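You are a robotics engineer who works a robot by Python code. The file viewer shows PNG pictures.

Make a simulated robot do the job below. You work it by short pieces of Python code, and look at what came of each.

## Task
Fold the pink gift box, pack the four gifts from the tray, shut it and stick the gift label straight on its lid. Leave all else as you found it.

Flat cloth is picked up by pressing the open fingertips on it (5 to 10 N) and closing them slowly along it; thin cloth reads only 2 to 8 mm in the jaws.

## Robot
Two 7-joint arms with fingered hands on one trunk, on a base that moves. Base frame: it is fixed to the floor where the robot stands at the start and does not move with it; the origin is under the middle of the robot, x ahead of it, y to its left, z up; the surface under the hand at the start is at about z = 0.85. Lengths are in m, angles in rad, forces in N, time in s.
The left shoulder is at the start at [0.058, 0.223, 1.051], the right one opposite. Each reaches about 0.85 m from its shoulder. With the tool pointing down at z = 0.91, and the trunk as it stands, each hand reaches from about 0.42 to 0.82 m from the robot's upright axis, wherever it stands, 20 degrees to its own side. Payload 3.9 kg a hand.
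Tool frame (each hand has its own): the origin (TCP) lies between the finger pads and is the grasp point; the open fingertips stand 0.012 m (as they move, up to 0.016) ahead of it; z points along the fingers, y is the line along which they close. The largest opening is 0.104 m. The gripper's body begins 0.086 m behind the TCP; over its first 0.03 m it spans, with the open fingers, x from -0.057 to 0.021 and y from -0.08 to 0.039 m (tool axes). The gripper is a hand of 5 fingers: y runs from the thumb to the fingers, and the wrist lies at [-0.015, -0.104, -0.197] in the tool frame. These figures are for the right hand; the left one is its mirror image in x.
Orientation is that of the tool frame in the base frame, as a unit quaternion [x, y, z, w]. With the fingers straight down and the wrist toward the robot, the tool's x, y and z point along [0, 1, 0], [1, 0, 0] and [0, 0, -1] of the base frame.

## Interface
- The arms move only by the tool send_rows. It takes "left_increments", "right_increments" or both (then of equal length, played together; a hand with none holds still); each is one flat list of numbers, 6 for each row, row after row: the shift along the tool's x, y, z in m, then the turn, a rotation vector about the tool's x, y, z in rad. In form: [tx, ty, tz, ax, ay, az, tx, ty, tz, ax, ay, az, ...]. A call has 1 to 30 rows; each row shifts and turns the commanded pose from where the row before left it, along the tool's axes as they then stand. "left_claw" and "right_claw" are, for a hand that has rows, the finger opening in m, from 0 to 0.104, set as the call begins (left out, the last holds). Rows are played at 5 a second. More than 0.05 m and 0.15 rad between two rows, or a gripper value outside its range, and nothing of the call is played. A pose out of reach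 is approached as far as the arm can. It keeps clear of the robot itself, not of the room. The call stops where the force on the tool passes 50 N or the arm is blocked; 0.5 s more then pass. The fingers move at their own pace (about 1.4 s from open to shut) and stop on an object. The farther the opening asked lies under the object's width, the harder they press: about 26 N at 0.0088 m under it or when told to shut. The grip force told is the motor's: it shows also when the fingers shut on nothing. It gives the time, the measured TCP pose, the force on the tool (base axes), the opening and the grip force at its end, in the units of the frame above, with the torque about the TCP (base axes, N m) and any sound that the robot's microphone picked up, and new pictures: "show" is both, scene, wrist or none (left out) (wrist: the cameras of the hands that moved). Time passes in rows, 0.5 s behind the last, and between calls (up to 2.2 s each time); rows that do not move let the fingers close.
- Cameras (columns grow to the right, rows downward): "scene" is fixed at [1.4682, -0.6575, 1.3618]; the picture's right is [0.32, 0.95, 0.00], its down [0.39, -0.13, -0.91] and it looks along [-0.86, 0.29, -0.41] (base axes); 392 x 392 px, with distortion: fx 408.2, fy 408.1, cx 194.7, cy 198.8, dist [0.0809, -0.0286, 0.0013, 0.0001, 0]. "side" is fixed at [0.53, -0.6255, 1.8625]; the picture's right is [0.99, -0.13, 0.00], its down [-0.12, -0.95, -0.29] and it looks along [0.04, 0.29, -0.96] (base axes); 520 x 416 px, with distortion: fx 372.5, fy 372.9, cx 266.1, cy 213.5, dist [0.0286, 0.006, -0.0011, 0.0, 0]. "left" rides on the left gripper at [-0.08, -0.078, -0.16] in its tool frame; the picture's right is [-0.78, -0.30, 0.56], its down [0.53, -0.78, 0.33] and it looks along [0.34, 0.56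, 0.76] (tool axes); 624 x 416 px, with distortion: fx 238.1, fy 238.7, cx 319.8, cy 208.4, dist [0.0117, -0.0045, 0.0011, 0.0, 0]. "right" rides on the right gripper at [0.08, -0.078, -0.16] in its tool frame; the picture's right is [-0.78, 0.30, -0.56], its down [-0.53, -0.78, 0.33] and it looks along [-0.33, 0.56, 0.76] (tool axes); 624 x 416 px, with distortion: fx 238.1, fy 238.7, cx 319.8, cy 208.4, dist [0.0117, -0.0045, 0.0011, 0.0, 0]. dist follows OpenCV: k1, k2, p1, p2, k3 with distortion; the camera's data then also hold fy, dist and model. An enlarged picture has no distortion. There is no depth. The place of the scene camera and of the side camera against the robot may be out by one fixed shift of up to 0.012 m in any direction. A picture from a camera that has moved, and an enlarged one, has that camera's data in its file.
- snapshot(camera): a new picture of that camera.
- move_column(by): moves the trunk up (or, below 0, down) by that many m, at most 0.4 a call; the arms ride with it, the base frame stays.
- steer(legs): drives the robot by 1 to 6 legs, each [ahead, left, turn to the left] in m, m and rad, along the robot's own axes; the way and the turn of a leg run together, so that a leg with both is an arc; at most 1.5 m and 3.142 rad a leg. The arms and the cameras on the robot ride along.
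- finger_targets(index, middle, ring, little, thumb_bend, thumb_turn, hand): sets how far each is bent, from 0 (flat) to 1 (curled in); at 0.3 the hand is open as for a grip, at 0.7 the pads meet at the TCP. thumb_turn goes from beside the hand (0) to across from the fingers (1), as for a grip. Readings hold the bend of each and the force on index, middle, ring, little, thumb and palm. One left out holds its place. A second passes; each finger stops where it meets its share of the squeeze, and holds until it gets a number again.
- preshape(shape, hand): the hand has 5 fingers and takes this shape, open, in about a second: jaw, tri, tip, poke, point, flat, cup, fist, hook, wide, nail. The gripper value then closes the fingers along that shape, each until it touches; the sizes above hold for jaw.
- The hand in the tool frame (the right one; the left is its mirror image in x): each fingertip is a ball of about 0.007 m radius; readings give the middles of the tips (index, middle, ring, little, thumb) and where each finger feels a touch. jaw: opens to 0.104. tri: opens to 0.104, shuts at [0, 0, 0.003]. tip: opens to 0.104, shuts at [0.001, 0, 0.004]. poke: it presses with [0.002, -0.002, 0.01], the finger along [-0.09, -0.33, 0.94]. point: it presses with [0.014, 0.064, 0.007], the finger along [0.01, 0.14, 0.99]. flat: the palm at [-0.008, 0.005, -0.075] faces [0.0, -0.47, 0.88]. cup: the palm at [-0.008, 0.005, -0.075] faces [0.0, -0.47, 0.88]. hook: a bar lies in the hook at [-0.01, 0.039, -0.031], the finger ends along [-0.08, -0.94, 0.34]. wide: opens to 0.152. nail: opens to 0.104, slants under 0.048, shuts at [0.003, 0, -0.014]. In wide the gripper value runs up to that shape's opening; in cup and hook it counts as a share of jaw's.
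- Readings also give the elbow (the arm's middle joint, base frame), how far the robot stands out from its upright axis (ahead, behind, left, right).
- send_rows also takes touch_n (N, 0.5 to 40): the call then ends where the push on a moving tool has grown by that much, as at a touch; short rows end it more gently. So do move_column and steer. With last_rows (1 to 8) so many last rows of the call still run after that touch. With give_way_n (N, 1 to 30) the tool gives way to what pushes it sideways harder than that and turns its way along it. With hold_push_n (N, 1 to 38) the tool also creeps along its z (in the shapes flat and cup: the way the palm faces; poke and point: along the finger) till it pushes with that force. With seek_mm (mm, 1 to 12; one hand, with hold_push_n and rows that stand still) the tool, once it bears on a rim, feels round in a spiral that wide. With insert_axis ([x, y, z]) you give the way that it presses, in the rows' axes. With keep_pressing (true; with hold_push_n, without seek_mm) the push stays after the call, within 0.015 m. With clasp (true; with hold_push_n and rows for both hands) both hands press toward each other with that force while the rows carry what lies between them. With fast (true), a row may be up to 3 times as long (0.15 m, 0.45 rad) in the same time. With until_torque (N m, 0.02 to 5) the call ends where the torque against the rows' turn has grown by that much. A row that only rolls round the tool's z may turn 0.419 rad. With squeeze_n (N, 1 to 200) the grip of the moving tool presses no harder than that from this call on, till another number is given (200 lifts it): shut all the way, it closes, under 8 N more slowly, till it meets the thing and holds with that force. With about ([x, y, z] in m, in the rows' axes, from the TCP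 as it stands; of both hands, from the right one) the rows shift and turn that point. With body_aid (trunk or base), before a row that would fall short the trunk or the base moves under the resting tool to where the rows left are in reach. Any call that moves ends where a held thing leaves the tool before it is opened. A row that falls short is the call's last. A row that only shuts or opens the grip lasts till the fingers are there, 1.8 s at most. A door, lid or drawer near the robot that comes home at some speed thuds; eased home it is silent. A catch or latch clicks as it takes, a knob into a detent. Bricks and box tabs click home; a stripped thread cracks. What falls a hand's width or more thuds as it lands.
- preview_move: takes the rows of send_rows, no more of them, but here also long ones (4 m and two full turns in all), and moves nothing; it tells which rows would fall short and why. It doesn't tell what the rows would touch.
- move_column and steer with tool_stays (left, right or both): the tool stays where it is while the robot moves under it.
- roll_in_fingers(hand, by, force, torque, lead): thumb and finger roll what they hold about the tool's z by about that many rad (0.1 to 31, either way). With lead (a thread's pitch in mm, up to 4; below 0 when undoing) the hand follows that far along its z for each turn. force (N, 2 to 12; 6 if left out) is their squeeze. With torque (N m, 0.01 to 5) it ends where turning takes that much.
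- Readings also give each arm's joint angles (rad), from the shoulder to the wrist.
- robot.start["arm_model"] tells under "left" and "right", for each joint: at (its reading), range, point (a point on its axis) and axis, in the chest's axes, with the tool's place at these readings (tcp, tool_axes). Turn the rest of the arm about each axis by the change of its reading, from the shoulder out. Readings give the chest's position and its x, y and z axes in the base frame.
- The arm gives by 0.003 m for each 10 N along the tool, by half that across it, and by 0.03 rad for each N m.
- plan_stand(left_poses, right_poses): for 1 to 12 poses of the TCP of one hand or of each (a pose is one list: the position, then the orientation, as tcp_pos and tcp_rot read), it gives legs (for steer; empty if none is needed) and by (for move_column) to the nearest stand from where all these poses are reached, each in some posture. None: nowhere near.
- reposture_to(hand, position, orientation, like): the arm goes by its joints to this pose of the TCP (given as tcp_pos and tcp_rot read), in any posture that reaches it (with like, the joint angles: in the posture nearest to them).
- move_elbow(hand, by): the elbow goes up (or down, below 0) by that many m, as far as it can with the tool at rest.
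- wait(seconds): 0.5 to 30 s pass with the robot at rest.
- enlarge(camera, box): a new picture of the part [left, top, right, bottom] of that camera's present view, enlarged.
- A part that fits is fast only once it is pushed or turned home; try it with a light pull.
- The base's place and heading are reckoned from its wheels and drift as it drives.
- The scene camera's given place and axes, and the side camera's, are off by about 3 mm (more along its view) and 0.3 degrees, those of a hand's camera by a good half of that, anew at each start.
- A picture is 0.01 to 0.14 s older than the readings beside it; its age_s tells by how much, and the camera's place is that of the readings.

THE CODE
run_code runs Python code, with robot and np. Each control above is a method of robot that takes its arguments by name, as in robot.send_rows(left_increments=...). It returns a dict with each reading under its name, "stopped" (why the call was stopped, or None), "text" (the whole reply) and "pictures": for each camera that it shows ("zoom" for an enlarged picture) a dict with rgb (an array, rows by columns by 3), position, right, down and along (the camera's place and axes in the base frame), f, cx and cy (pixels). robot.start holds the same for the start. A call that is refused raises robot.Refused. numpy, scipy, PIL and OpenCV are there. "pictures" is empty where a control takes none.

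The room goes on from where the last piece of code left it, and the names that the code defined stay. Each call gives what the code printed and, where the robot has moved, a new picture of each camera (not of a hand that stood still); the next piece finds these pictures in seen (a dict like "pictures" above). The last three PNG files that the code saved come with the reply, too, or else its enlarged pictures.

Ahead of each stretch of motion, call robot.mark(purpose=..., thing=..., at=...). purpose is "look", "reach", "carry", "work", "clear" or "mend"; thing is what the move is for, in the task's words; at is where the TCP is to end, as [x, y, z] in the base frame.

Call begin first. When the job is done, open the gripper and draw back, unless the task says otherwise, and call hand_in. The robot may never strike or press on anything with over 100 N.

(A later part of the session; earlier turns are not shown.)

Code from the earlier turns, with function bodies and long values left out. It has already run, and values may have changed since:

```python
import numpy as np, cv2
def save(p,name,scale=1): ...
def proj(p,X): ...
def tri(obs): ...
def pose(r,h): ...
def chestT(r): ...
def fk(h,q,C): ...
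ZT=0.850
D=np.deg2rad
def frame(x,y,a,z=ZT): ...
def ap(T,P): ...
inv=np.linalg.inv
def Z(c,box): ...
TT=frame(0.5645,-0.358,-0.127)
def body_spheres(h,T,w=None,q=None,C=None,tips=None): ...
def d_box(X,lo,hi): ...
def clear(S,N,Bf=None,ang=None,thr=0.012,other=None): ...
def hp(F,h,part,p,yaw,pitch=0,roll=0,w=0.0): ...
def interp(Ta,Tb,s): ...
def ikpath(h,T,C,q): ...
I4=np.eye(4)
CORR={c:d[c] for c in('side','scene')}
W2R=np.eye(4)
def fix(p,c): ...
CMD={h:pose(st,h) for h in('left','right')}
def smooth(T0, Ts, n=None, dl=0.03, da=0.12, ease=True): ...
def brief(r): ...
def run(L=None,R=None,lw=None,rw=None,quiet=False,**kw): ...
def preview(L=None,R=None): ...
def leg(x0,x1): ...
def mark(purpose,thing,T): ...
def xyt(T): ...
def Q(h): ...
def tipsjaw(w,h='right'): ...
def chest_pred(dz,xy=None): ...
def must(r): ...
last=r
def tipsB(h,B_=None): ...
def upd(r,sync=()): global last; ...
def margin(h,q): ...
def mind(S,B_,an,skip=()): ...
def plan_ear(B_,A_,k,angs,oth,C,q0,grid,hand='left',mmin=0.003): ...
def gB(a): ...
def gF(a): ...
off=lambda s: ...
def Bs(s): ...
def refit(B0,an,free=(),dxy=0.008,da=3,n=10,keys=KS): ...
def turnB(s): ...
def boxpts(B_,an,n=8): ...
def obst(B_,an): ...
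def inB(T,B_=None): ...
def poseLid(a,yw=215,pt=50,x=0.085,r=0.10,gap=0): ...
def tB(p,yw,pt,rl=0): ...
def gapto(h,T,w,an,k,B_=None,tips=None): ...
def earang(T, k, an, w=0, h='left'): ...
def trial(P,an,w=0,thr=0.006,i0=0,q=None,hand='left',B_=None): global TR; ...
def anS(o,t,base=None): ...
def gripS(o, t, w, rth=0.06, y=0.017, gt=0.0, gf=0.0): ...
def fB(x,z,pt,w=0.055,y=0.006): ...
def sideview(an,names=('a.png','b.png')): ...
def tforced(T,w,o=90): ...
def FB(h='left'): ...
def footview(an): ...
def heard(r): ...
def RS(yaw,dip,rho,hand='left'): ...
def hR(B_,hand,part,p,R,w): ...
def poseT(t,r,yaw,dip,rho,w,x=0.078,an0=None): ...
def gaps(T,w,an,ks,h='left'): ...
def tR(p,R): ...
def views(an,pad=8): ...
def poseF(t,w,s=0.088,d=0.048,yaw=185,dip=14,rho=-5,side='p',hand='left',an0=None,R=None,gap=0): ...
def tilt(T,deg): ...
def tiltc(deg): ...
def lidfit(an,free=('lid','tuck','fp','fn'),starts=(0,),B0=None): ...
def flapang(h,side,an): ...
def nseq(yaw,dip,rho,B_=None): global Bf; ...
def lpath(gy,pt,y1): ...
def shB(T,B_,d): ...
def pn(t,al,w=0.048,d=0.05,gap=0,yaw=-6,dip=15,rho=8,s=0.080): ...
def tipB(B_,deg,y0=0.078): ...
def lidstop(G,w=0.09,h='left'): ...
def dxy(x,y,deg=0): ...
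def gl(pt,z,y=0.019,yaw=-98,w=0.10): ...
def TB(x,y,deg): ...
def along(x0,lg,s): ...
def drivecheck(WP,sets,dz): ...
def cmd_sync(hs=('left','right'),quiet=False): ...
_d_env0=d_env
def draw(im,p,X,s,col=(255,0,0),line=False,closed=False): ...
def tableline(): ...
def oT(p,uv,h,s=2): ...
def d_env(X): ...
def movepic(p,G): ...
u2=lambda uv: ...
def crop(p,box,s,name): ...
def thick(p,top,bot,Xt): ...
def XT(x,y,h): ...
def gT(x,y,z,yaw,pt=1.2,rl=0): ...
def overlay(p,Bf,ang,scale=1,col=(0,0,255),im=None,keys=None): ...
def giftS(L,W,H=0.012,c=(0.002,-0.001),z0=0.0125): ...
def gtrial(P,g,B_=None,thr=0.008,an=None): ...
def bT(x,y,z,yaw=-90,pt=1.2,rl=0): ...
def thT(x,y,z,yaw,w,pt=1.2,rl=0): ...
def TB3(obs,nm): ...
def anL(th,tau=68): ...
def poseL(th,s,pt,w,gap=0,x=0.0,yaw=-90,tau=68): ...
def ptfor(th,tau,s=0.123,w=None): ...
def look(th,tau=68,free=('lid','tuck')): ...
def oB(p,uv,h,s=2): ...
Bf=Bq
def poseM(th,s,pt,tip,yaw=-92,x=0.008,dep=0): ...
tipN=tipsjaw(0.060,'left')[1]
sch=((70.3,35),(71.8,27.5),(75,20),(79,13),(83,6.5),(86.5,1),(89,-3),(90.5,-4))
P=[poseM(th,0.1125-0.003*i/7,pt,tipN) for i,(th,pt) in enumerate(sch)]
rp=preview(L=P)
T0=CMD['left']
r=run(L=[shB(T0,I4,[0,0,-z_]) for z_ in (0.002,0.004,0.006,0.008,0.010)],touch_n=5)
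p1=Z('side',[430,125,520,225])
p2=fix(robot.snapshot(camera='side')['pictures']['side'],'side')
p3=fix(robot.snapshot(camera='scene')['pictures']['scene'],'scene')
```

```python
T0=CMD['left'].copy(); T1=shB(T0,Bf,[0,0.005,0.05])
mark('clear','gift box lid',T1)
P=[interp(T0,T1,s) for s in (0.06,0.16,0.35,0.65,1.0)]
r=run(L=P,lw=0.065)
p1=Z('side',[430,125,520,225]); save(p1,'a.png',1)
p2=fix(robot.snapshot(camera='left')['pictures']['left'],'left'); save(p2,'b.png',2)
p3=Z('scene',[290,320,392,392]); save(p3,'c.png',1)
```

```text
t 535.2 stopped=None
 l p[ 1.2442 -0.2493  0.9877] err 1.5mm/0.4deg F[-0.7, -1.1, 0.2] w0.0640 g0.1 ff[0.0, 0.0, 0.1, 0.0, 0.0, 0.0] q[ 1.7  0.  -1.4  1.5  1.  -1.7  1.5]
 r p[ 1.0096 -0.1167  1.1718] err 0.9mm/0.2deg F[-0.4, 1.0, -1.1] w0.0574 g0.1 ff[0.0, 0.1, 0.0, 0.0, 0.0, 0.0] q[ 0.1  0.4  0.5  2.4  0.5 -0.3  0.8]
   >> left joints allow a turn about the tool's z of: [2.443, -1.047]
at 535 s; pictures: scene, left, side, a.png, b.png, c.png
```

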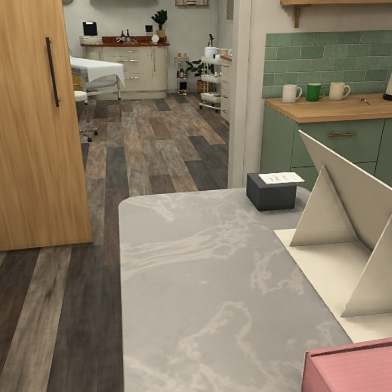

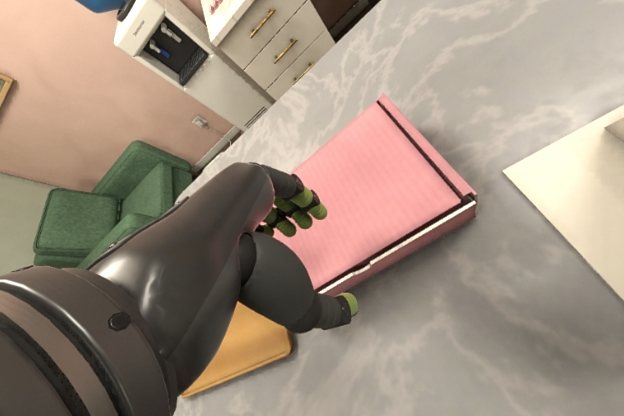

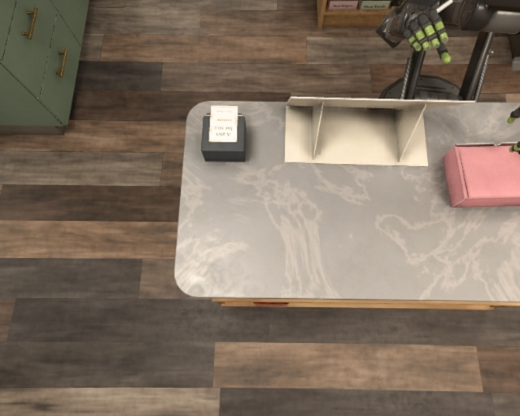

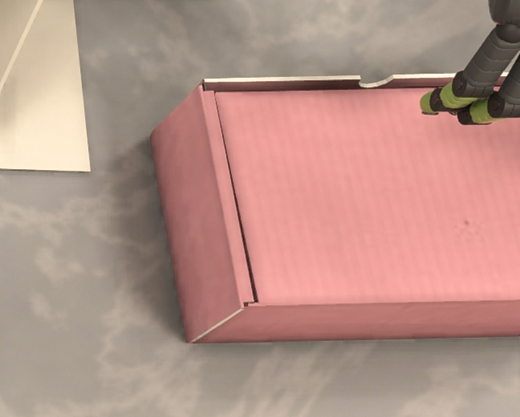

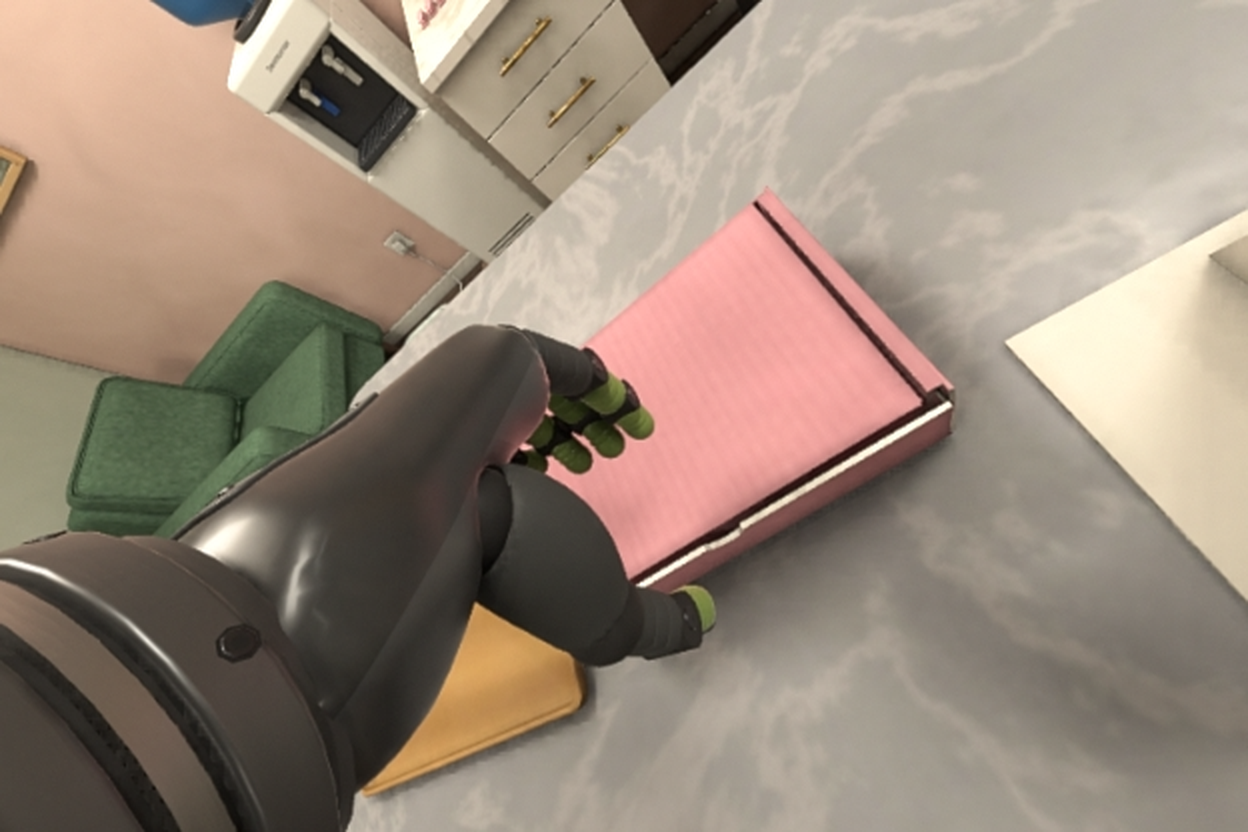

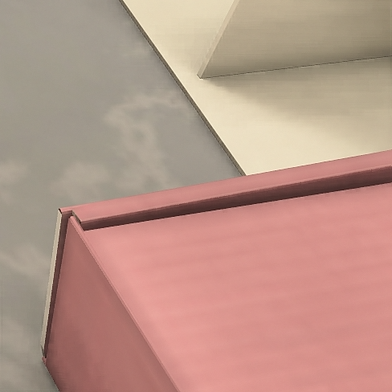

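```python
pa=Z('side',[185,95,265,170]); save(pa,'a.png',2)
pb=Z('scene',[242,160,312,220]); save(pb,'b.png',2)
print(pa['rgb'].shape,pb['rgb'].shape)
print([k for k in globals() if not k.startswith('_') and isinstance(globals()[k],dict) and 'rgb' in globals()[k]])
import glob,os
print(os.getcwd(),sorted(glob.glob('*.png')))
```

```text
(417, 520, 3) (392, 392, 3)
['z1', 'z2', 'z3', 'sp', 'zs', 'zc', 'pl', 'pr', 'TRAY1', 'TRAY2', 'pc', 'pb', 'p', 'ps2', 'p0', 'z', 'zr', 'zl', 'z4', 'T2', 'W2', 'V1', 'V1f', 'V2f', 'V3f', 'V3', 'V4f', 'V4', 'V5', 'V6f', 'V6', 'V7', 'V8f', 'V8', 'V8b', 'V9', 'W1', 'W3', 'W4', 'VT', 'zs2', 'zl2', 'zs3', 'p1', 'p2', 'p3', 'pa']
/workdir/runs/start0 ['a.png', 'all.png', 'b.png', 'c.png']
at 535 s; pictures: a.png, b.png
```

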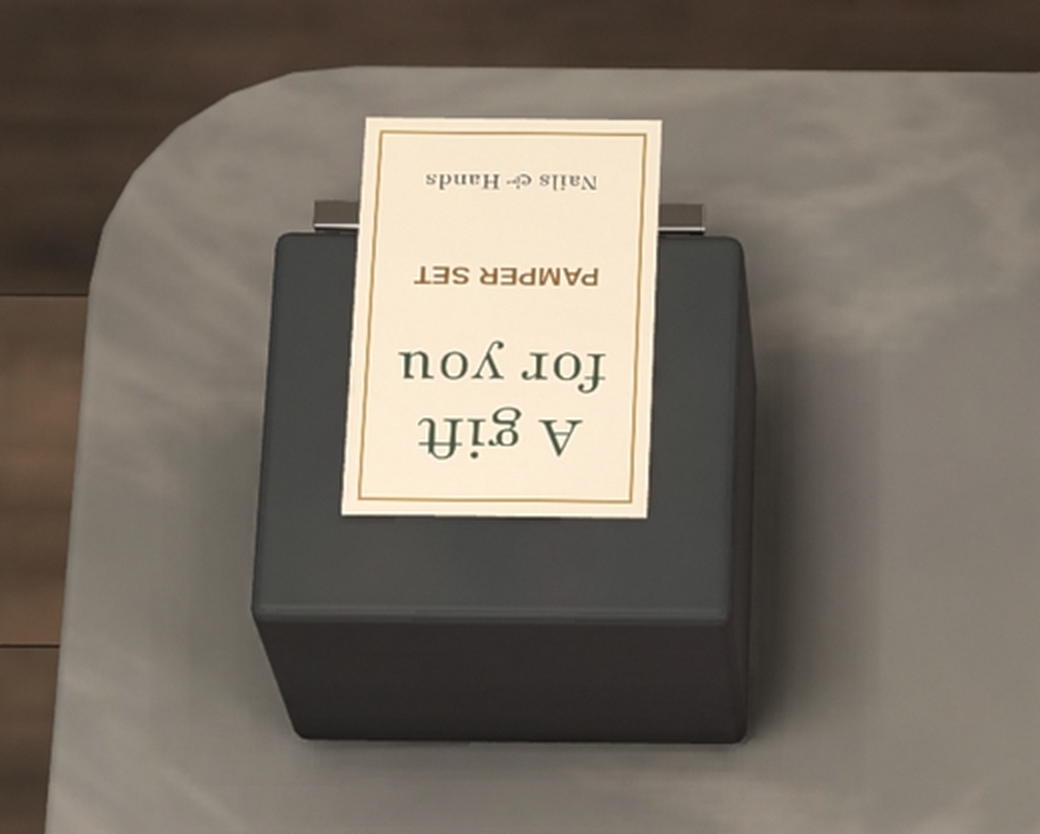

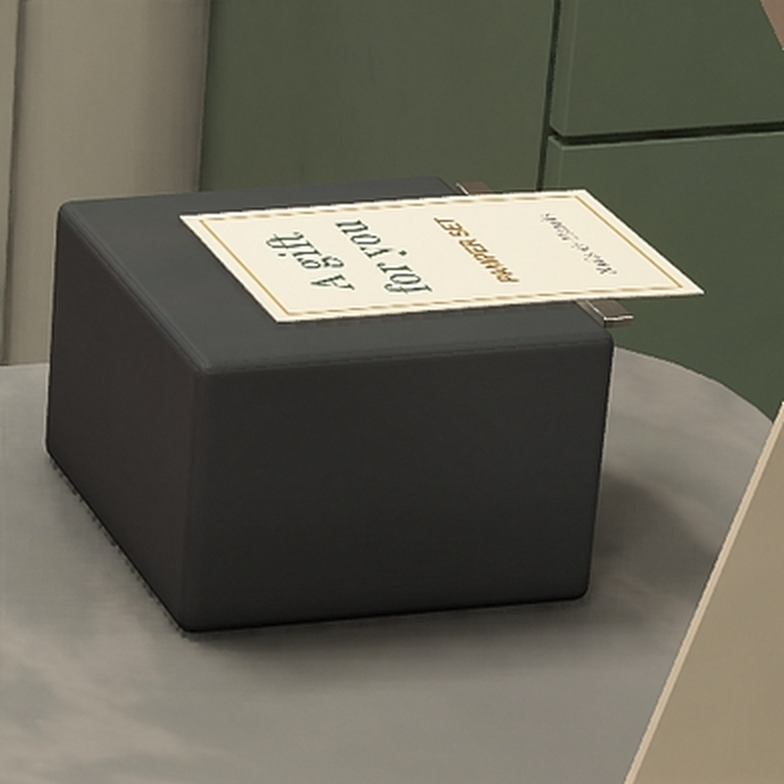

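```python
LA,LB=pa,pb
ca=[(366,117),(662,120.5),(647,517.5),(341,514.5)]; cb=[(584,190),(704,293),(277,321),(180,215)]
for a,b in zip(ca,cb):
    try:
        print(tri([pa,pb],[u2(a),u2(b)]))
    except Exception as e: print(e)
```

```text
tri() takes 1 positional argument but 2 were given
tri() takes 1 positional argument but 2 were given
tri() takes 1 positional argument but 2 were given
tri() takes 1 positional argument but 2 were given
at 535 s; pictures: none, as the robot has not moved
```

```python
LC=[]
for a,b in zip(ca,cb):
    X,res=tri([(LA,u2(a)),(LB,u2(b))]); LC.append(ap(inv(TT),X)); print(LC[-1].round(4),res)
LC=np.array(LC)
print('sides',[np.linalg.norm(LC[i]-LC[(i+1)%4]).round(4) for i in range(4)])
# peel bar ends, block corners
for nm,a,b in [('bar +x,+y',(704,204),(632,315)),('bar +x,-y',(704,230),(605,316)),('bar -x,+y',(315,200),(482,181)),('blk top +x,-y',(730,622),(203,373)),('blk top +x,+y',(741,238),(613,335)),('blk top -x,-y',(253,610),(58,205)),('blk bottom +x,-y',(746,741),(190,632)),('blk bottom -x,-y',(296,738),(46,452))]:
    X,res=tri([(LA,u2(a)),(LB,u2(b))]); print(nm,ap(inv(TT),X).round(4),res)
for h in (0.072,0.076,0.08):
    print(h,oT(LA,ca,h))
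print(TT.round(4),W2R.round(4),CORR.keys())
# where is the table corner near the holder
print(oT(LA,[(360,67),(1040,72),(90,300),(48,830)],0))
```

```text
[-0.1577  0.3317  0.0744] [0.0002 0.0002]
[-0.0809  0.3307  0.0746] [0.0003 0.0003]
[-0.0819  0.2156  0.0757] [0.0002 0.0002]
[-0.1588  0.2168  0.0754] [0.0003 0.0003]
sides [np.float64(0.0768), np.float64(0.115), np.float64(0.0769), np.float64(0.1149)]
bar +x,+y [-0.0694  0.3058  0.0751] [0.0003 0.0003]
bar +x,-y [-0.0692  0.2981  0.0754] [0.0005 0.0005]
bar -x,+y [-0.1698  0.3072  0.0744] [0.0002 0.0002]
blk top +x,-y [-0.0608  0.1886  0.0724] [0.0004 0.0004]
blk top +x,+y [-0.0598  0.2964  0.0742] [0.0003 0.0003]
blk top -x,-y [-0.1801  0.1906  0.0727] [0.0006 0.0006]
blk bottom +x,-y [-0.0606  0.1896  0.001 ] [0.0007 0.0007]
blk bottom -x,-y [-0.1808  0.1907 -0.0011] [0.0001 0.0001]
0.072 [[-0.158  0.333]
 [-0.081  0.332]
 [-0.082  0.217]
 [-0.159  0.218]]
0.076 [[-0.157  0.33 ]
 [-0.081  0.329]
 [-0.082  0.215]
 [-0.159  0.216]]
0.08 [[-0.157  0.328]
 [-0.08   0.327]
 [-0.082  0.213]
 [-0.158  0.214]]
[[ 0.993   0.1182  0.      0.5803]
 [-0.1182  0.993   0.     -0.3775]
 [ 0.      0.      1.      0.85  ]
 [ 0.      0.      0.      1.    ]] [[ 1.     -0.0085  0.      0.0128]
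 [ 0.0085  1.      0.     -0.0243]
 [ 0.      0.      1.      0.    ]
 [ 0.      0.      0.      1.    ]] dict_keys(['side', 'scene'])
[[-0.173  0.396]
 [ 0.018  0.395]
 [-0.244  0.322]
 [-0.245  0.163]]
at 535 s; pictures: none, as the robot has not moved
```

```python
import json
def d_env(X):
    o=_d_env0(X); Y=ap(inv(TT),X); r=0.075
    d2=d_box(Y[:,:2],[-0.249+r,-0.207+r],[1.113-r,0.397-r])-r; dz=np.maximum(Y[:,2],-0.8-Y[:,2])
    o['table']=np.hypot(np.maximum(d2,0),np.maximum(dz,0))+np.minimum(np.maximum(d2,dz),0)
    o['disp']=np.minimum(d_box(Y,[-0.181,0.188,0],[-0.059,0.298,0.075]),d_box(Y,[-0.171,0.297,0.071],[-0.068,0.307,0.075]))
    o['cab']=d_box(Y,[-2,0.72,-0.85],[-1.02,2.0,0.25]); o['shelf']=d_box(Y,[0.28,1.44,-0.85],[1.55,2,1.5]); return o
PIN=np.array([-0.002,0,0.0035])
def rT(x,y,z,dip=0,yaw=-90.5,F=None): return hp(TT if F is None else F,'right',PIN,[x,y,z],yaw,90-dip,0)
G0=rT(-0.1193,0.319,0.075)
x_,y_,a_=last['robot x, y, heading']; print('base in T',ap(inv(TT),[x_,y_,ZT]),np.rad2deg(a_-xyt(TT)[2]))
def rel_carry(T,xy): return frame(*xy,0)@inv(frame(*last['robot x, y, heading'],0))@T
for bx in (0.12,0.2,0.28,0.36):
  for by in (0.76,0.84,0.92):
    for hd in (-97.6,):
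        xy=TB(bx,by,hd); Cn=chest_pred(0,xy); q=Q('right')
        q,e,_=ikpath('right',rT(-0.1193,0.40,0.085),Cn,q); q,e,_=ikpath('right',G0,Cn,q)
        S,N=body_spheres('right',G0,0.03,q,Cn); de=d_env(S[:,:3])
        _,P,_=fk('right',q,Cn)
        print(bx,by,hd,'e %.0f'%(e*1000),q.round(2),'elbow',ap(inv(TT),P[3]).round(2),{k:(N[(d-S[:,3]).argmin()],round((d-S[:,3]).min()*1000)) for k,d in de.items() if k in('table','sign','disp')})
```

```text
base in T [ 7.94592401e-01  6.95627478e-01 -7.03072967e-08] -97.60194080359668
0.12 0.76 -97.6 e 0 [-0.17  0.06 -0.07  1.94 -0.    0.54  0.06] elbow [-0.12  0.82 -0.04] {'table': ('base', 24), 'disp': ('thumbTip', 14), 'sign': ('cam', 131)}
0.12 0.84 -97.6 e 0 [ 0.07  0.04 -0.09  1.71 -0.01  0.52  0.06] elbow [-0.12  0.82 -0.05] {'table': ('base', 24), 'disp': ('thumbTip', 14), 'sign': ('cam', 131)}
0.12 0.92 -97.6 e 0 [ 0.32  0.01 -0.1   1.42 -0.    0.56  0.05] elbow [-0.12  0.82 -0.03] {'table': ('base', 24), 'disp': ('thumbTip', 14), 'sign': ('cam', 131)}
0.2 0.76 -97.6 e 0 [-0.15  0.21  0.06  1.88  0.04  0.57  0.22] elbow [-0.09  0.82 -0.04] {'table': ('base', 24), 'disp': ('thumbTip', 14), 'sign': ('cam', 131)}
0.2 0.84 -97.6 e 0 [ 0.1   0.19 -0.    1.66  0.03  0.55  0.2 ] elbow [-0.09  0.82 -0.04] {'table': ('base', 24), 'disp': ('thumbTip', 14), 'sign': ('cam', 131)}
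0.2 0.92 -97.6 e 0 [ 0.35  0.17 -0.05  1.37  0.03  0.6   0.19] elbow [-0.09  0.82 -0.03] {'table': ('base', 24), 'disp': ('thumbTip', 14), 'sign': ('cam', 131)}
0.28 0.76 -97.6 e 0 [-0.12  0.36  0.17  1.77  0.11  0.63  0.35] elbow [-0.06  0.81 -0.02] {'table': ('base', 24), 'disp': ('thumbTip', 14), 'sign': ('cam', 131)}
0.28 0.84 -97.6 e 0 [0.14 0.35 0.06 1.54 0.09 0.62 0.33] elbow [-0.06  0.82 -0.03] {'table': ('base', 24), 'disp': ('thumbTip', 14), 'sign': ('cam', 131)}
0.28 0.92 -97.6 e 0 [ 0.4   0.32 -0.04  1.24  0.07  0.67  0.31] elbow [-0.06  0.81 -0.01] {'table': ('base', 24), 'disp': ('thumbTip', 14), 'sign': ('cam', 131)}
0.36 0.76 -97.6 e 0 [-0.07  0.51  0.22  1.58  0.16  0.73  0.47] elbow [-0.03  0.8  -0.  ] {'table': ('base', 24), 'disp': ('thumbTip', 14), 'sign': ('cam', 131)}
0.36 0.84 -97.6 e 0 [0.2  0.51 0.07 1.35 0.15 0.73 0.44] elbow [-0.03  0.81 -0.  ] {'table': ('base', 24), 'disp': ('thumbTip', 14), 'sign': ('cam', 131)}
0.36 0.92 -97.6 e 0 [ 0.5   0.47 -0.06  1.02  0.11  0.8   0.44] elbow [-0.03  0.8   0.02] {'table': ('base', 24), 'disp': ('thumbTip', 14), 'sign': ('cam', 131)}
at 535 s; pictures: none, as the robot has not moved
```

```python
anC=anL(90,85)
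def layT(a,xc=-0.008,yf=-0.060,zf=0.076,dz=0):
    return rT(xc,yf+0.103*np.cos(D(a)),zf+0.103*np.sin(D(a))+dz,dip=a-4,yaw=-90,F=Bf)
def lT(x,y,z,yaw=-100,pt=1.2,w=0.0): return hp(Bf,'left',[0.002,0.0075+w/2,0.0038],[x,y,z],yaw,pt,0)
for bx,by,hd in [(0.40,0.72,-90),(0.44,0.72,-90),(0.48,0.72,-90),(0.44,0.72,-97.6),(0.48,0.72,-97.6),(0.52,0.72,-97.6),(0.44,0.76,-90),(0.48,0.76,-90),(0.48,0.72,-84)]:
        xy=TB(bx,by,hd); Cn=chest_pred(0,xy); q=Q('right')
        q,e,_=ikpath('right',rT(-0.1193,0.40,0.085),Cn,q); q,e,_=ikpath('right',G0,Cn,q)
        print(bx,by,hd,'pick e %.0f'%(e*1000),q.round(2))
        q,e,_=ikpath('right',rT(0.1,0.3,0.33),Cn,q); q,e,_=ikpath('right',rT(0.55,0.28,0.33,10),Cn,q);q,e,_=ikpath('right',layT(26),Cn,q)
        sr=body_spheres('right',layT(26),0.0,q,Cn); _,P,_=fk('right',q,Cn)
        print('    lay e %.0f'%(e*1000),q.round(2),'elbow',ap(inv(TT),P[3]).round(2),clear(*sr,Bf,anC,0.03))
        Tl=lT(-0.008,-0.047,0.089,-110); ql,e,_=ikpath('left',Tl,Cn,Q('left')); _,P,_=fk('left',ql,Cn)
        print('    left e %.0f'%(e*1000),ql.round(2),'elbow',ap(inv(TT),P[3]).round(2),clear(*body_spheres('left',Tl,0.0,ql,Cn),Bf,anC,0.003,sr))
```

```text
0.4 0.72 -90 pick e 0 [-0.33  0.49  0.54  1.6   0.14  0.84  0.62]
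    lay e 16 [ 1.19 -0.37 -1.68  1.08 -0.68 -1.53  1.7 ] elbow [0.31 0.42 0.15] []
    left e 0 [ 1.57  0.81 -1.42  1.42  1.3  -1.02  0.33] elbow [0.85 0.45 0.26] ['thumb-other:indexTip 35']
0.44 0.72 -90 pick e 0 [-0.29  0.57  0.57  1.47  0.14  0.91  0.68]
    lay e 0 [ 0.81 -0.32 -1.21  1.25 -1.2  -1.24  1.45] elbow [0.34 0.48 0.06] ['fore-table 24']
    left e 0 [ 1.58  0.74 -1.44  1.44  1.25 -1.04  0.43] elbow [0.87 0.43 0.26] ['thumb-other:indexTip 35']
0.48 0.72 -90 pick e 0 [-0.25  0.64  0.57  1.32  0.14  0.98  0.75]
    lay e 0 [ 0.73 -0.22 -1.14  1.41 -1.22 -1.17  1.37] elbow [0.34 0.49 0.03] ['fore-table 17']
    left e 0 [ 1.59  0.66 -1.45  1.45  1.2  -1.06  0.52] elbow [0.89 0.42 0.26] ['thumb-other:indexTip 35']
0.44 0.72 -97.6 pick e 0 [-0.13  0.64  0.33  1.42  0.19  0.89  0.63]
    lay e 15 [ 1.15 -0.37 -1.67  1.16 -0.74 -1.46  1.68] elbow [0.32 0.44 0.14] []
    left e 0 [ 1.59  0.96 -1.46  1.59  1.23 -1.04  0.5 ] elbow [0.88 0.42 0.27] ['thumb-other:indexTip 35']
0.48 0.72 -97.6 pick e 0 [-0.06  0.71  0.3   1.27  0.2   0.97  0.68]
    lay e 0 [ 0.78 -0.31 -1.25  1.3  -1.18 -1.15  1.44] elbow [0.35 0.5  0.05] ['fore-table 28']
    left e 0 [ 1.6   0.88 -1.47  1.59  1.18 -1.06  0.6 ] elbow [0.9  0.4  0.27] ['thumb-other:indexTip 35']
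0.52 0.72 -97.6 pick e 0 [0.03 0.78 0.26 1.08 0.2  1.06 0.75]
    lay e 0 [ 0.7  -0.22 -1.16  1.45 -1.2  -1.08  1.37] elbow [0.36 0.52 0.03] ['fore-table 24']
    left e 0 [ 1.61  0.79 -1.48  1.58  1.14 -1.09  0.69] elbow [0.92 0.39 0.27] ['thumb-other:indexTip 35']
0.44 0.76 -90 pick e 0 [-0.18  0.61  0.47  1.39  0.17  0.88  0.63]
    lay e 0 [ 0.9  -0.33 -1.2   1.1  -1.15 -1.18  1.54] elbow [0.34 0.5  0.08] []
    left e 0 [ 1.58  0.63 -1.41  1.22  1.29 -1.02  0.3 ] elbow [0.84 0.45 0.26] ['thumb-other:indexTip 35']
0.48 0.76 -90 pick e 0 [-0.13  0.69  0.46  1.23  0.18  0.97  0.69]
    lay e 0 [ 0.81 -0.23 -1.12  1.28 -1.19 -1.13  1.45] elbow [0.35 0.51 0.05] []
    left e 0 [ 1.59  0.56 -1.42  1.22  1.24 -1.03  0.39] elbow [0.86 0.44 0.26] ['thumb-other:indexTip 35']
0.48 0.72 -84 pick e 0 [-0.35  0.56  0.77  1.34  0.08  1.01  0.81]
    lay e 0 [ 0.67 -0.15 -1.05  1.5  -1.26 -1.18  1.32] elbow [0.35 0.48 0.02] ['fore-table 9']
    left e 0 [ 1.59  0.49 -1.43  1.32  1.22 -1.05  0.45] elbow [0.87 0.43 0.26] ['thumb-other:indexTip 35']
at 535 s; pictures: none, as the robot has not moved
```

```python
X0=np.array(last['robot x, y, heading']); X1=TB(0.48,0.76,-92)
C=chestT(last)
sr=body_spheres('right',CMD['right'],0.058,Q('right'),C)
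print(leg(X0,X1)); print(drivecheck([X0,X1],{'R':sr},0))
ql=Q('left')
for s in np.linspace(0.2,1,5):
    xy=along(X0,leg(X0,X1),s); Cn=frame(*xy,0)@inv(frame(*X0,0))@C
    ql,e,_=ikpath('left',CMD['left'],Cn,ql); _,P,_=fk('left',ql,Cn)
    print(round(s,1),'e %.0f'%(e*1000),ql.round(2),ap(inv(TT),P[3]).round(2),clear(*body_spheres('left',CMD['left'],0.064,ql,Cn),Bf,anC,0.02))
# reference picture of the left hand camera, for re-registering after the drive
REF_L=fix(robot.snapshot(camera='left')['pictures']['left'],'left')
REF_S=Z('side',[430,125,520,225]); REF_tips=ap(pose(last,'left'),np.array(last['left_fingertips']))
print(ap(inv(Bf),REF_tips).round(4))
```

```text
[-0.03783201138497085, -0.31900332187015445, 0.09777231152457899]
{('R', 'table'): (0.159, 'fore', 0, 0.0), ('R', 'disp'): (0.247, 'palm', 0, 1.0), ('R', 'sign'): (0.084, 'thumbTip', 0, 0.0), ('R', 'cab'): (1.083, 'wrist', 0, 1.0), ('R', 'shelf'): (0.646, 'upper', 0, 1.0), 'base-table': (0.031, 0, 0.0), 'tail': (0.258, 0, 1.0)}
0.2 e 0 [ 1.75  0.2  -1.5   1.6   1.1  -1.61  1.46] [0.96 0.33 0.31] []
0.4 e 0 [ 1.78  0.36 -1.54  1.69  1.13 -1.54  1.4 ] [0.96 0.36 0.32] []
0.6 e 0 [ 1.79  0.51 -1.56  1.74  1.15 -1.47  1.31] [0.95 0.39 0.32] []
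0.8 e 0 [ 1.79  0.65 -1.56  1.76  1.17 -1.41  1.18] [0.93 0.43 0.32] []
1.0 e 0 [ 1.78  0.77 -1.55  1.74  1.19 -1.35  1.03] [0.91 0.47 0.31] []
[[-0.0101  0.0374  0.1301]
 [ 0.0074  0.0364  0.1306]
 [ 0.024   0.0347  0.1343]
 [ 0.0388  0.0314  0.1462]
 [-0.0019  0.1155  0.1373]]
at 535 s; pictures: 1420_zoom.png
```

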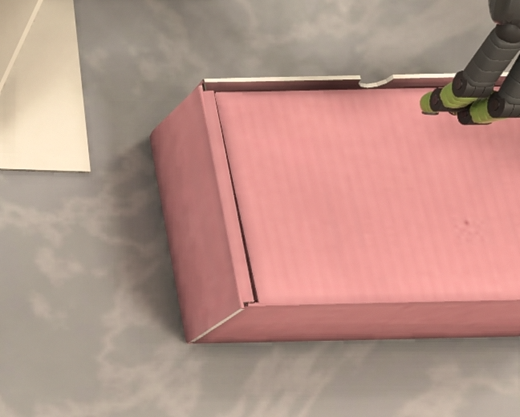

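```python
mark('reach','gift label',G0)
r=robot.steer(legs=[leg(X0,X1)],tool_stays='left'); brief(r); upd(r,('left','right')); cmd_sync()
x_,y_,a_=last['robot x, y, heading']; print('base in T',ap(inv(TT),[x_,y_,ZT]),np.rad2deg(a_-xyt(TT)[2]))
print(ap(inv(Bf),ap(pose(last,'left'),np.array(last['left_fingertips']))).round(4))
tr=ap(pose(last,'right'),np.array(last['right_fingertips'])); print(ap(inv(TT),tr).round(3))
p1=Z('side',[430,125,520,225]); save(p1,'a.png',1)
```

```text
t 542.5 stopped=None
 l p[ 1.2464 -0.2493  0.9873] err 2.0mm/0.4deg F[-0.1, 0.3, 0.2] w0.0640 g0.0 ff[0.0, 0.1, 0.1, 0.1, 0.1, 0.1] q[ 1.6  0.8 -1.4  1.7  1.1 -1.4  1. ]
 r p[ 0.7411 -0.0583  1.1729] err 275.1mm/5.7deg F[0.3, 0.3, 0.2] w0.0574 g0.1 ff[0.1, 0.0, 0.1, 0.1, 0.0, 0.1] q[ 0.1  0.4  0.5  2.4  0.5 -0.3  0.8]
left cmd-meas [-0.4  0.5  0.3] 0.23 deg
right cmd-meas [-0.2 -0.4 -0.4] 0.1 deg
base in T [ 4.82702090e-01  7.57380489e-01 -7.03072967e-08] -91.81506707277536
[[-0.008   0.0376  0.1295]
 [ 0.0094  0.0366  0.13  ]
 [ 0.0261  0.0348  0.1338]
 [ 0.0408  0.0314  0.1457]
 [ 0.0005  0.1157  0.1371]]
[[0.108 0.331 0.356]
 [0.095 0.326 0.347]
 [0.08  0.324 0.337]
 [0.064 0.329 0.329]
 [0.143 0.337 0.293]]
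at 543 s; pictures: scene, right, side, a.png
```

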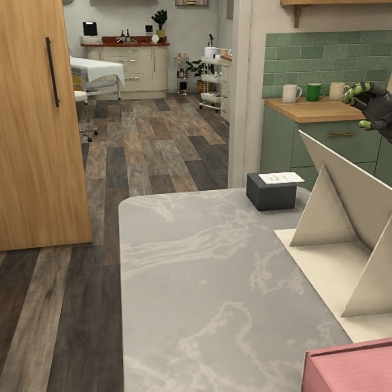

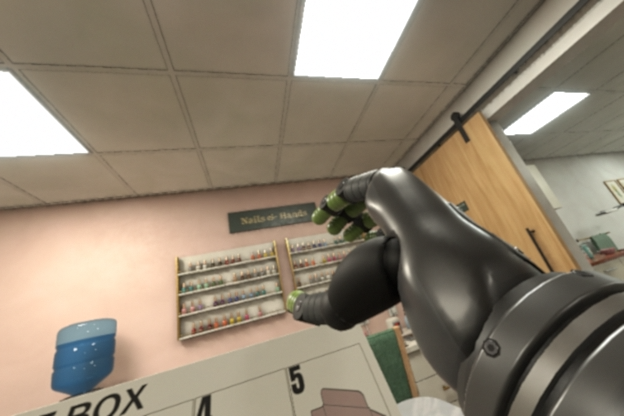

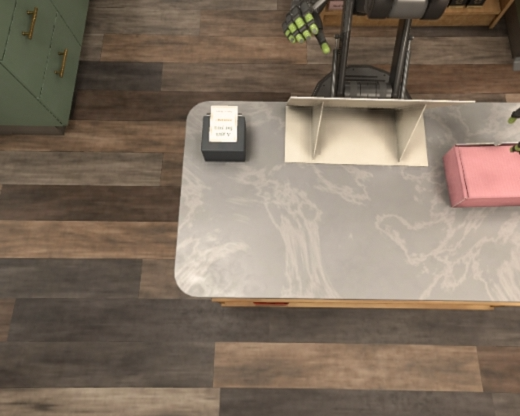

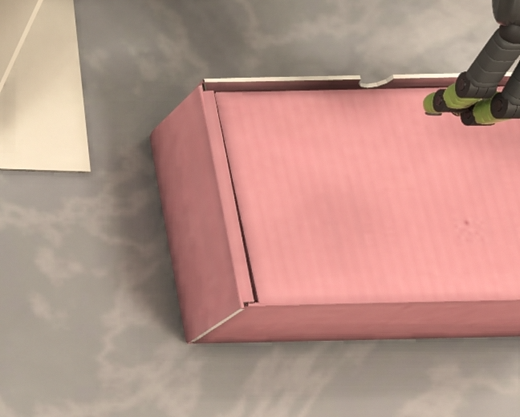

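```python
C=chestT(last); oth=body_spheres('left',CMD['left'],0.064,Q('left'),C)
PRE=rT(-0.1193,0.354,0.075)
P=smooth(CMD['right'],[rT(-0.04,0.385,0.20,3,-93),rT(-0.108,0.385,0.095,0,-91),PRE],dl=0.032)
print(len(P)); q=trial(P,anC,0.05,thr=0.02,hand='right'); print(q.round(2)); preview(R=P)
```

```text
15
q4max 2.36 []
[-0.19  0.69  0.47  1.28  0.19  0.98  0.7 ]
every row is in reach
at 543 s; pictures: scene, side
```

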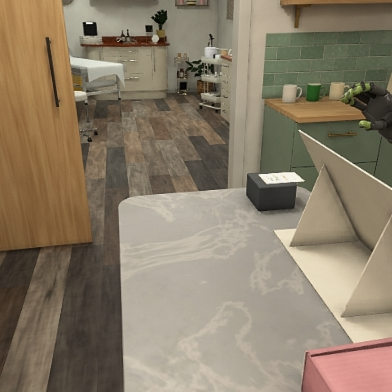

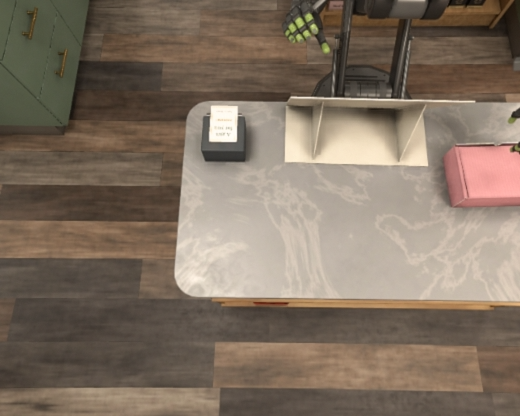

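```python
mark('reach','gift label',G0)
r=robot.preshape(shape='tri',hand='right'); upd(r); print(r['right_fingertips'],r['right_grip_width'],r['right_bend'])
r=run(R=P,rw=0.026)
print(r['right_fingertips'],r['right_bend'],ap(inv(TT),r['right_elbow']).round(3))
tr=ap(pose(last,'right'),np.array(last['right_fingertips'])); print(ap(inv(TT),tr).round(4))
pa=Z('side',[185,70,275,160]); pb=Z('scene',[255,140,345,215])
from PIL import Image, ImageDraw
def showpts(p,X,name,s=2,rad=0.007):
    im=Image.fromarray(p['rgb']).resize((p['rgb'].shape[1]*s,p['rgb'].shape[0]*s),Image.BICUBIC); d=ImageDraw.Draw(im)
    for x in X:
        u=(np.array(proj(p,x[None])).reshape(-1)[:2]+0.5)*s-0.5; rr=rad*p['f']*s/abs((x-p['position'])@p['along'])
        d.ellipse([u[0]-rr,u[1]-rr,u[0]+rr,u[1]+rr],outline=(255,0,0))
    im.save(name)
showpts(pa,tr,'a.png'); showpts(pb,tr,'b.png')
pr=fix(robot.snapshot(camera='right')['pictures']['right'],'right'); showpts(pr,np.vstack([tr,ap(TT,LC)]),'c.png')
```

```text
[[0.0078, 0.056, 0.0044], [-0.0091, 0.0592, 0.0042], [-0.025, -0.0081, -0.0508], [-0.0373, -0.0086, -0.0559], [0.0003, -0.0586, 0.0022]] 0.0974 [0.32, 0.3, 0.93, 0.92, 0.34, 0.98]
t 547.0 stopped=None
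 l p[ 1.2461 -0.2494  0.987 ] err 0.9mm/0.2deg F[-0.3, 0.3, -0.7] w0.0640 g0.1 ff[0.1, 0.0, 0.1, 0.0, 0.0, 0.0] q[ 1.6  0.8 -1.4  1.7  1.1 -1.4  1. ]
 r p[ 0.5051 -0.0077  0.9249] err 1.4mm/0.1deg F[-0.5, 0.1, -0.5] w0.0262 g0.1 ff[0.0, 0.0, 0.0, 0.1, 0.1, 0.1] q[-0.2  0.7  0.4  1.3  0.3  1.   0.7]
   >> right joints allow a turn about the tool's z of: [4.014, -4.014]
[[0.0089, 0.0193, 0.0044], [-0.0089, 0.0198, 0.0043], [-0.0255, -0.0063, -0.0547], [-0.038, -0.0081, -0.062], [-0.0006, -0.021, 0.0029]] [0.6, 0.6, 0.95, 0.96, 0.6, 1.0] [0.035 0.797 0.044]
[[-0.1096  0.3539  0.0942]
 [-0.1274  0.3541  0.0947]
 [-0.1435  0.4132  0.0685]
 [-0.1559  0.4206  0.0667]
 [-0.119   0.3554  0.0539]]
at 547 s; pictures: scene, right, side, a.png, b.png, c.png
```

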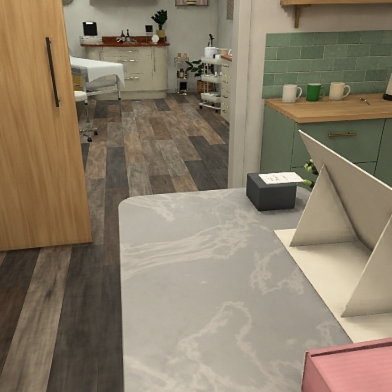

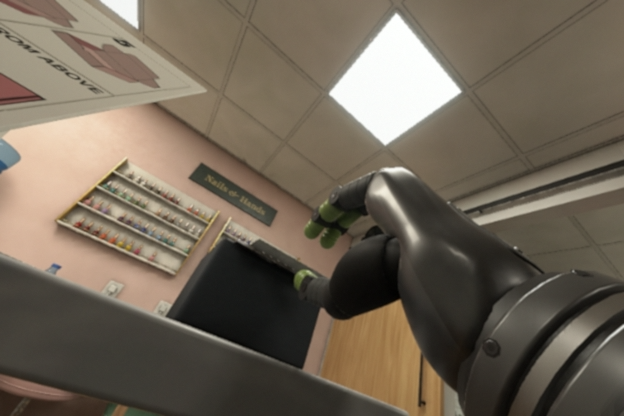

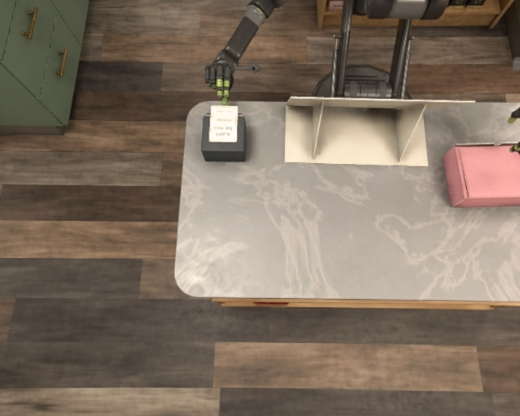

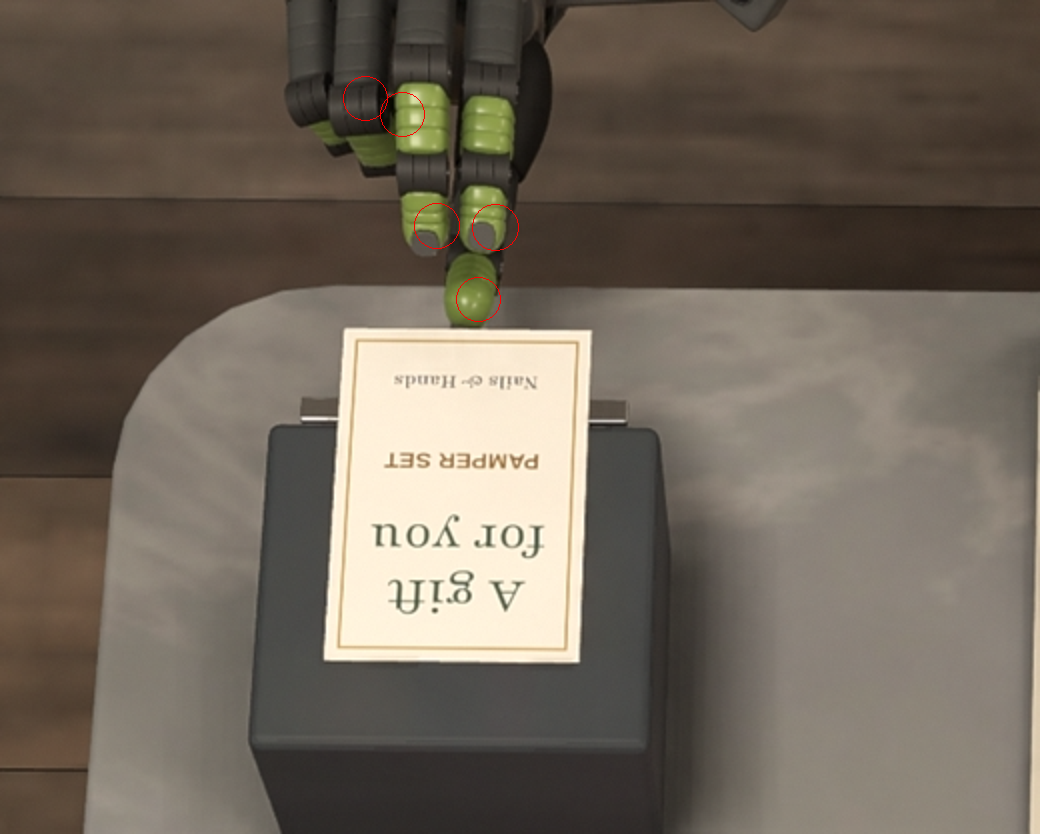

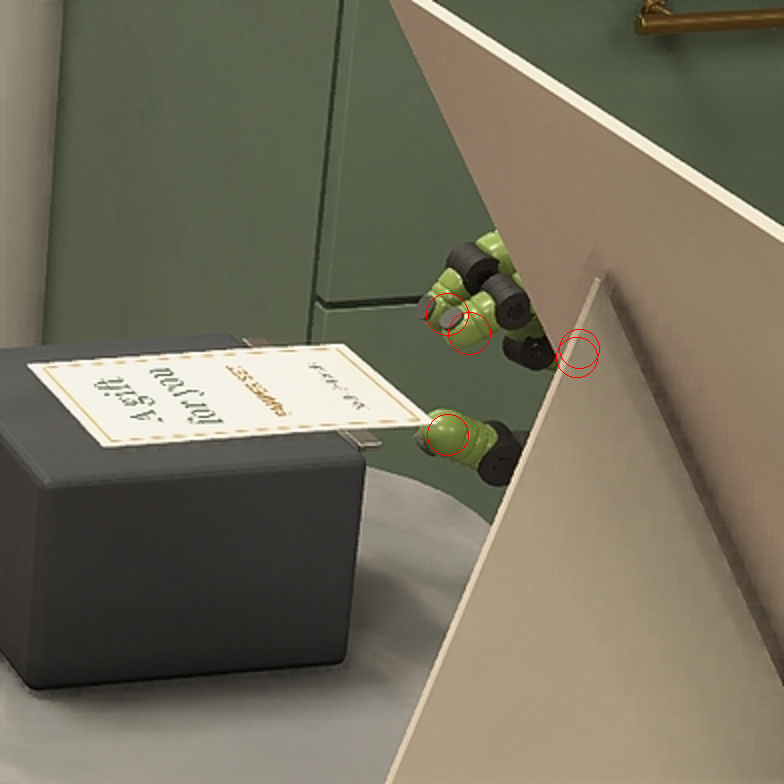

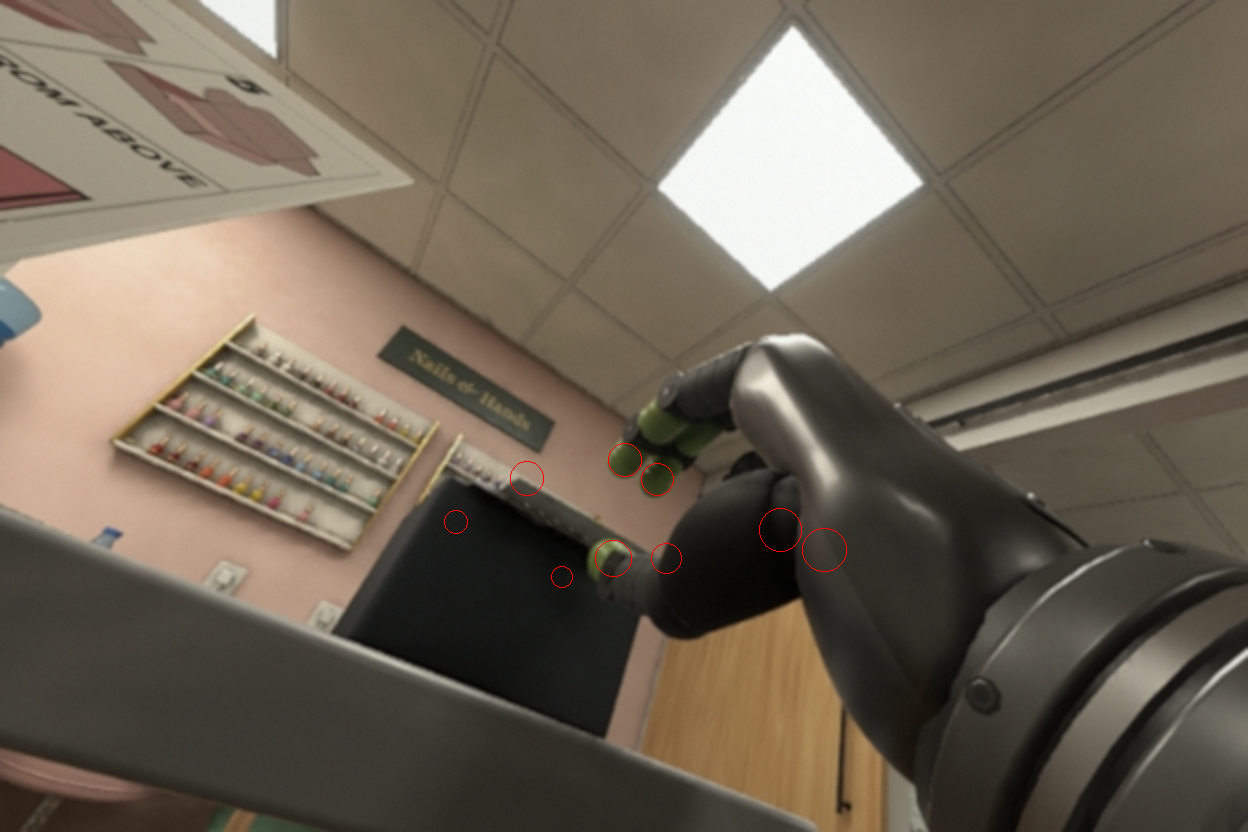

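```python
G1=rT(-0.1185,0.3190,0.0752)
mark('reach','gift label',G1)
P=[interp(CMD['right'],G1,s) for s in (0.35,0.7,0.92,1.0)]
must(run(R=P,rw=0.018))
r=run(R=[G1],rw=0.0,squeeze_n=10)
print(r['right_fingertips'],r['right_bend'],r.get('right_touch'),r['right_wrist_torque'])
tr=ap(pose(last,'right'),np.array(last['right_fingertips'])); print(ap(inv(TT),tr).round(4))
pa=Z('side',[185,85,265,165]); pb=Z('scene',[250,150,320,215]); save(pa,'a.png',2); save(pb,'b.png',2)
```

```text
t 548.3 stopped=None
 l p[ 1.2461 -0.2494  0.987 ] err 0.9mm/0.2deg F[0.6, 0.0, -0.9] w0.0640 g0.0 ff[0.1, 0.1, 0.1, 0.1, 0.0, 0.1] q[ 1.6  0.8 -1.4  1.7  1.1 -1.4  1. ]
 r p[ 0.5034 -0.0415  0.924 ] err 2.4mm/0.0deg F[-0.6, 0.4, -0.9] w0.0184 g0.0 ff[0.0, 0.0, 0.0, 0.0, 0.1, 0.1] q[-0.1  0.7  0.4  1.2  0.2  1.   0.6]
   >> right joints allow a turn about the tool's z of: [3.316, -3.84]
t 549.7 stopped=None
 l p[ 1.2466 -0.2494  0.9869] err 1.1mm/0.2deg F[0.3, 0.4, 0.1] w0.0640 g0.0 ff[0.0, 0.0, 0.0, 0.1, 0.0, 0.0] q[ 1.6  0.8 -1.4  1.7  1.1 -1.4  1. ]
 r p[ 0.5031 -0.0418  0.9254] err 1.7mm/0.1deg F[-0.2, -0.5, 3.3] w0.0001 g9.8 ff[8.7, 1.9, 0.1, 0.0, 3.0, 0.0] q[-0.1  0.7  0.4  1.2  0.2  1.   0.6]
   >> right joints allow a turn about the tool's z of: [3.316, -3.84]
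[[0.0092, 0.0044, 0.0042], [-0.0086, 0.0051, 0.0042], [-0.025, -0.0075, -0.0583], [-0.036, -0.0078, -0.0642], [-0.0005, -0.0083, 0.0025]] [0.68, 0.71, 0.97, 0.97, 0.7, 1.0] [[0.0081, -0.0013, 0.0041], [-0.0091, -0.0009, 0.0032], None, None, [-0.0005, -0.0015, 0.0026]] [-0.05, -0.02, 0.05]
[[-0.1072  0.3199  0.0798]
 [-0.125   0.3201  0.0805]
 [-0.1409  0.3827  0.0678]
 [-0.1519  0.3887  0.0675]
 [-0.1169  0.3217  0.0671]]
at 550 s; pictures: scene, right, side, a.png, b.png
```

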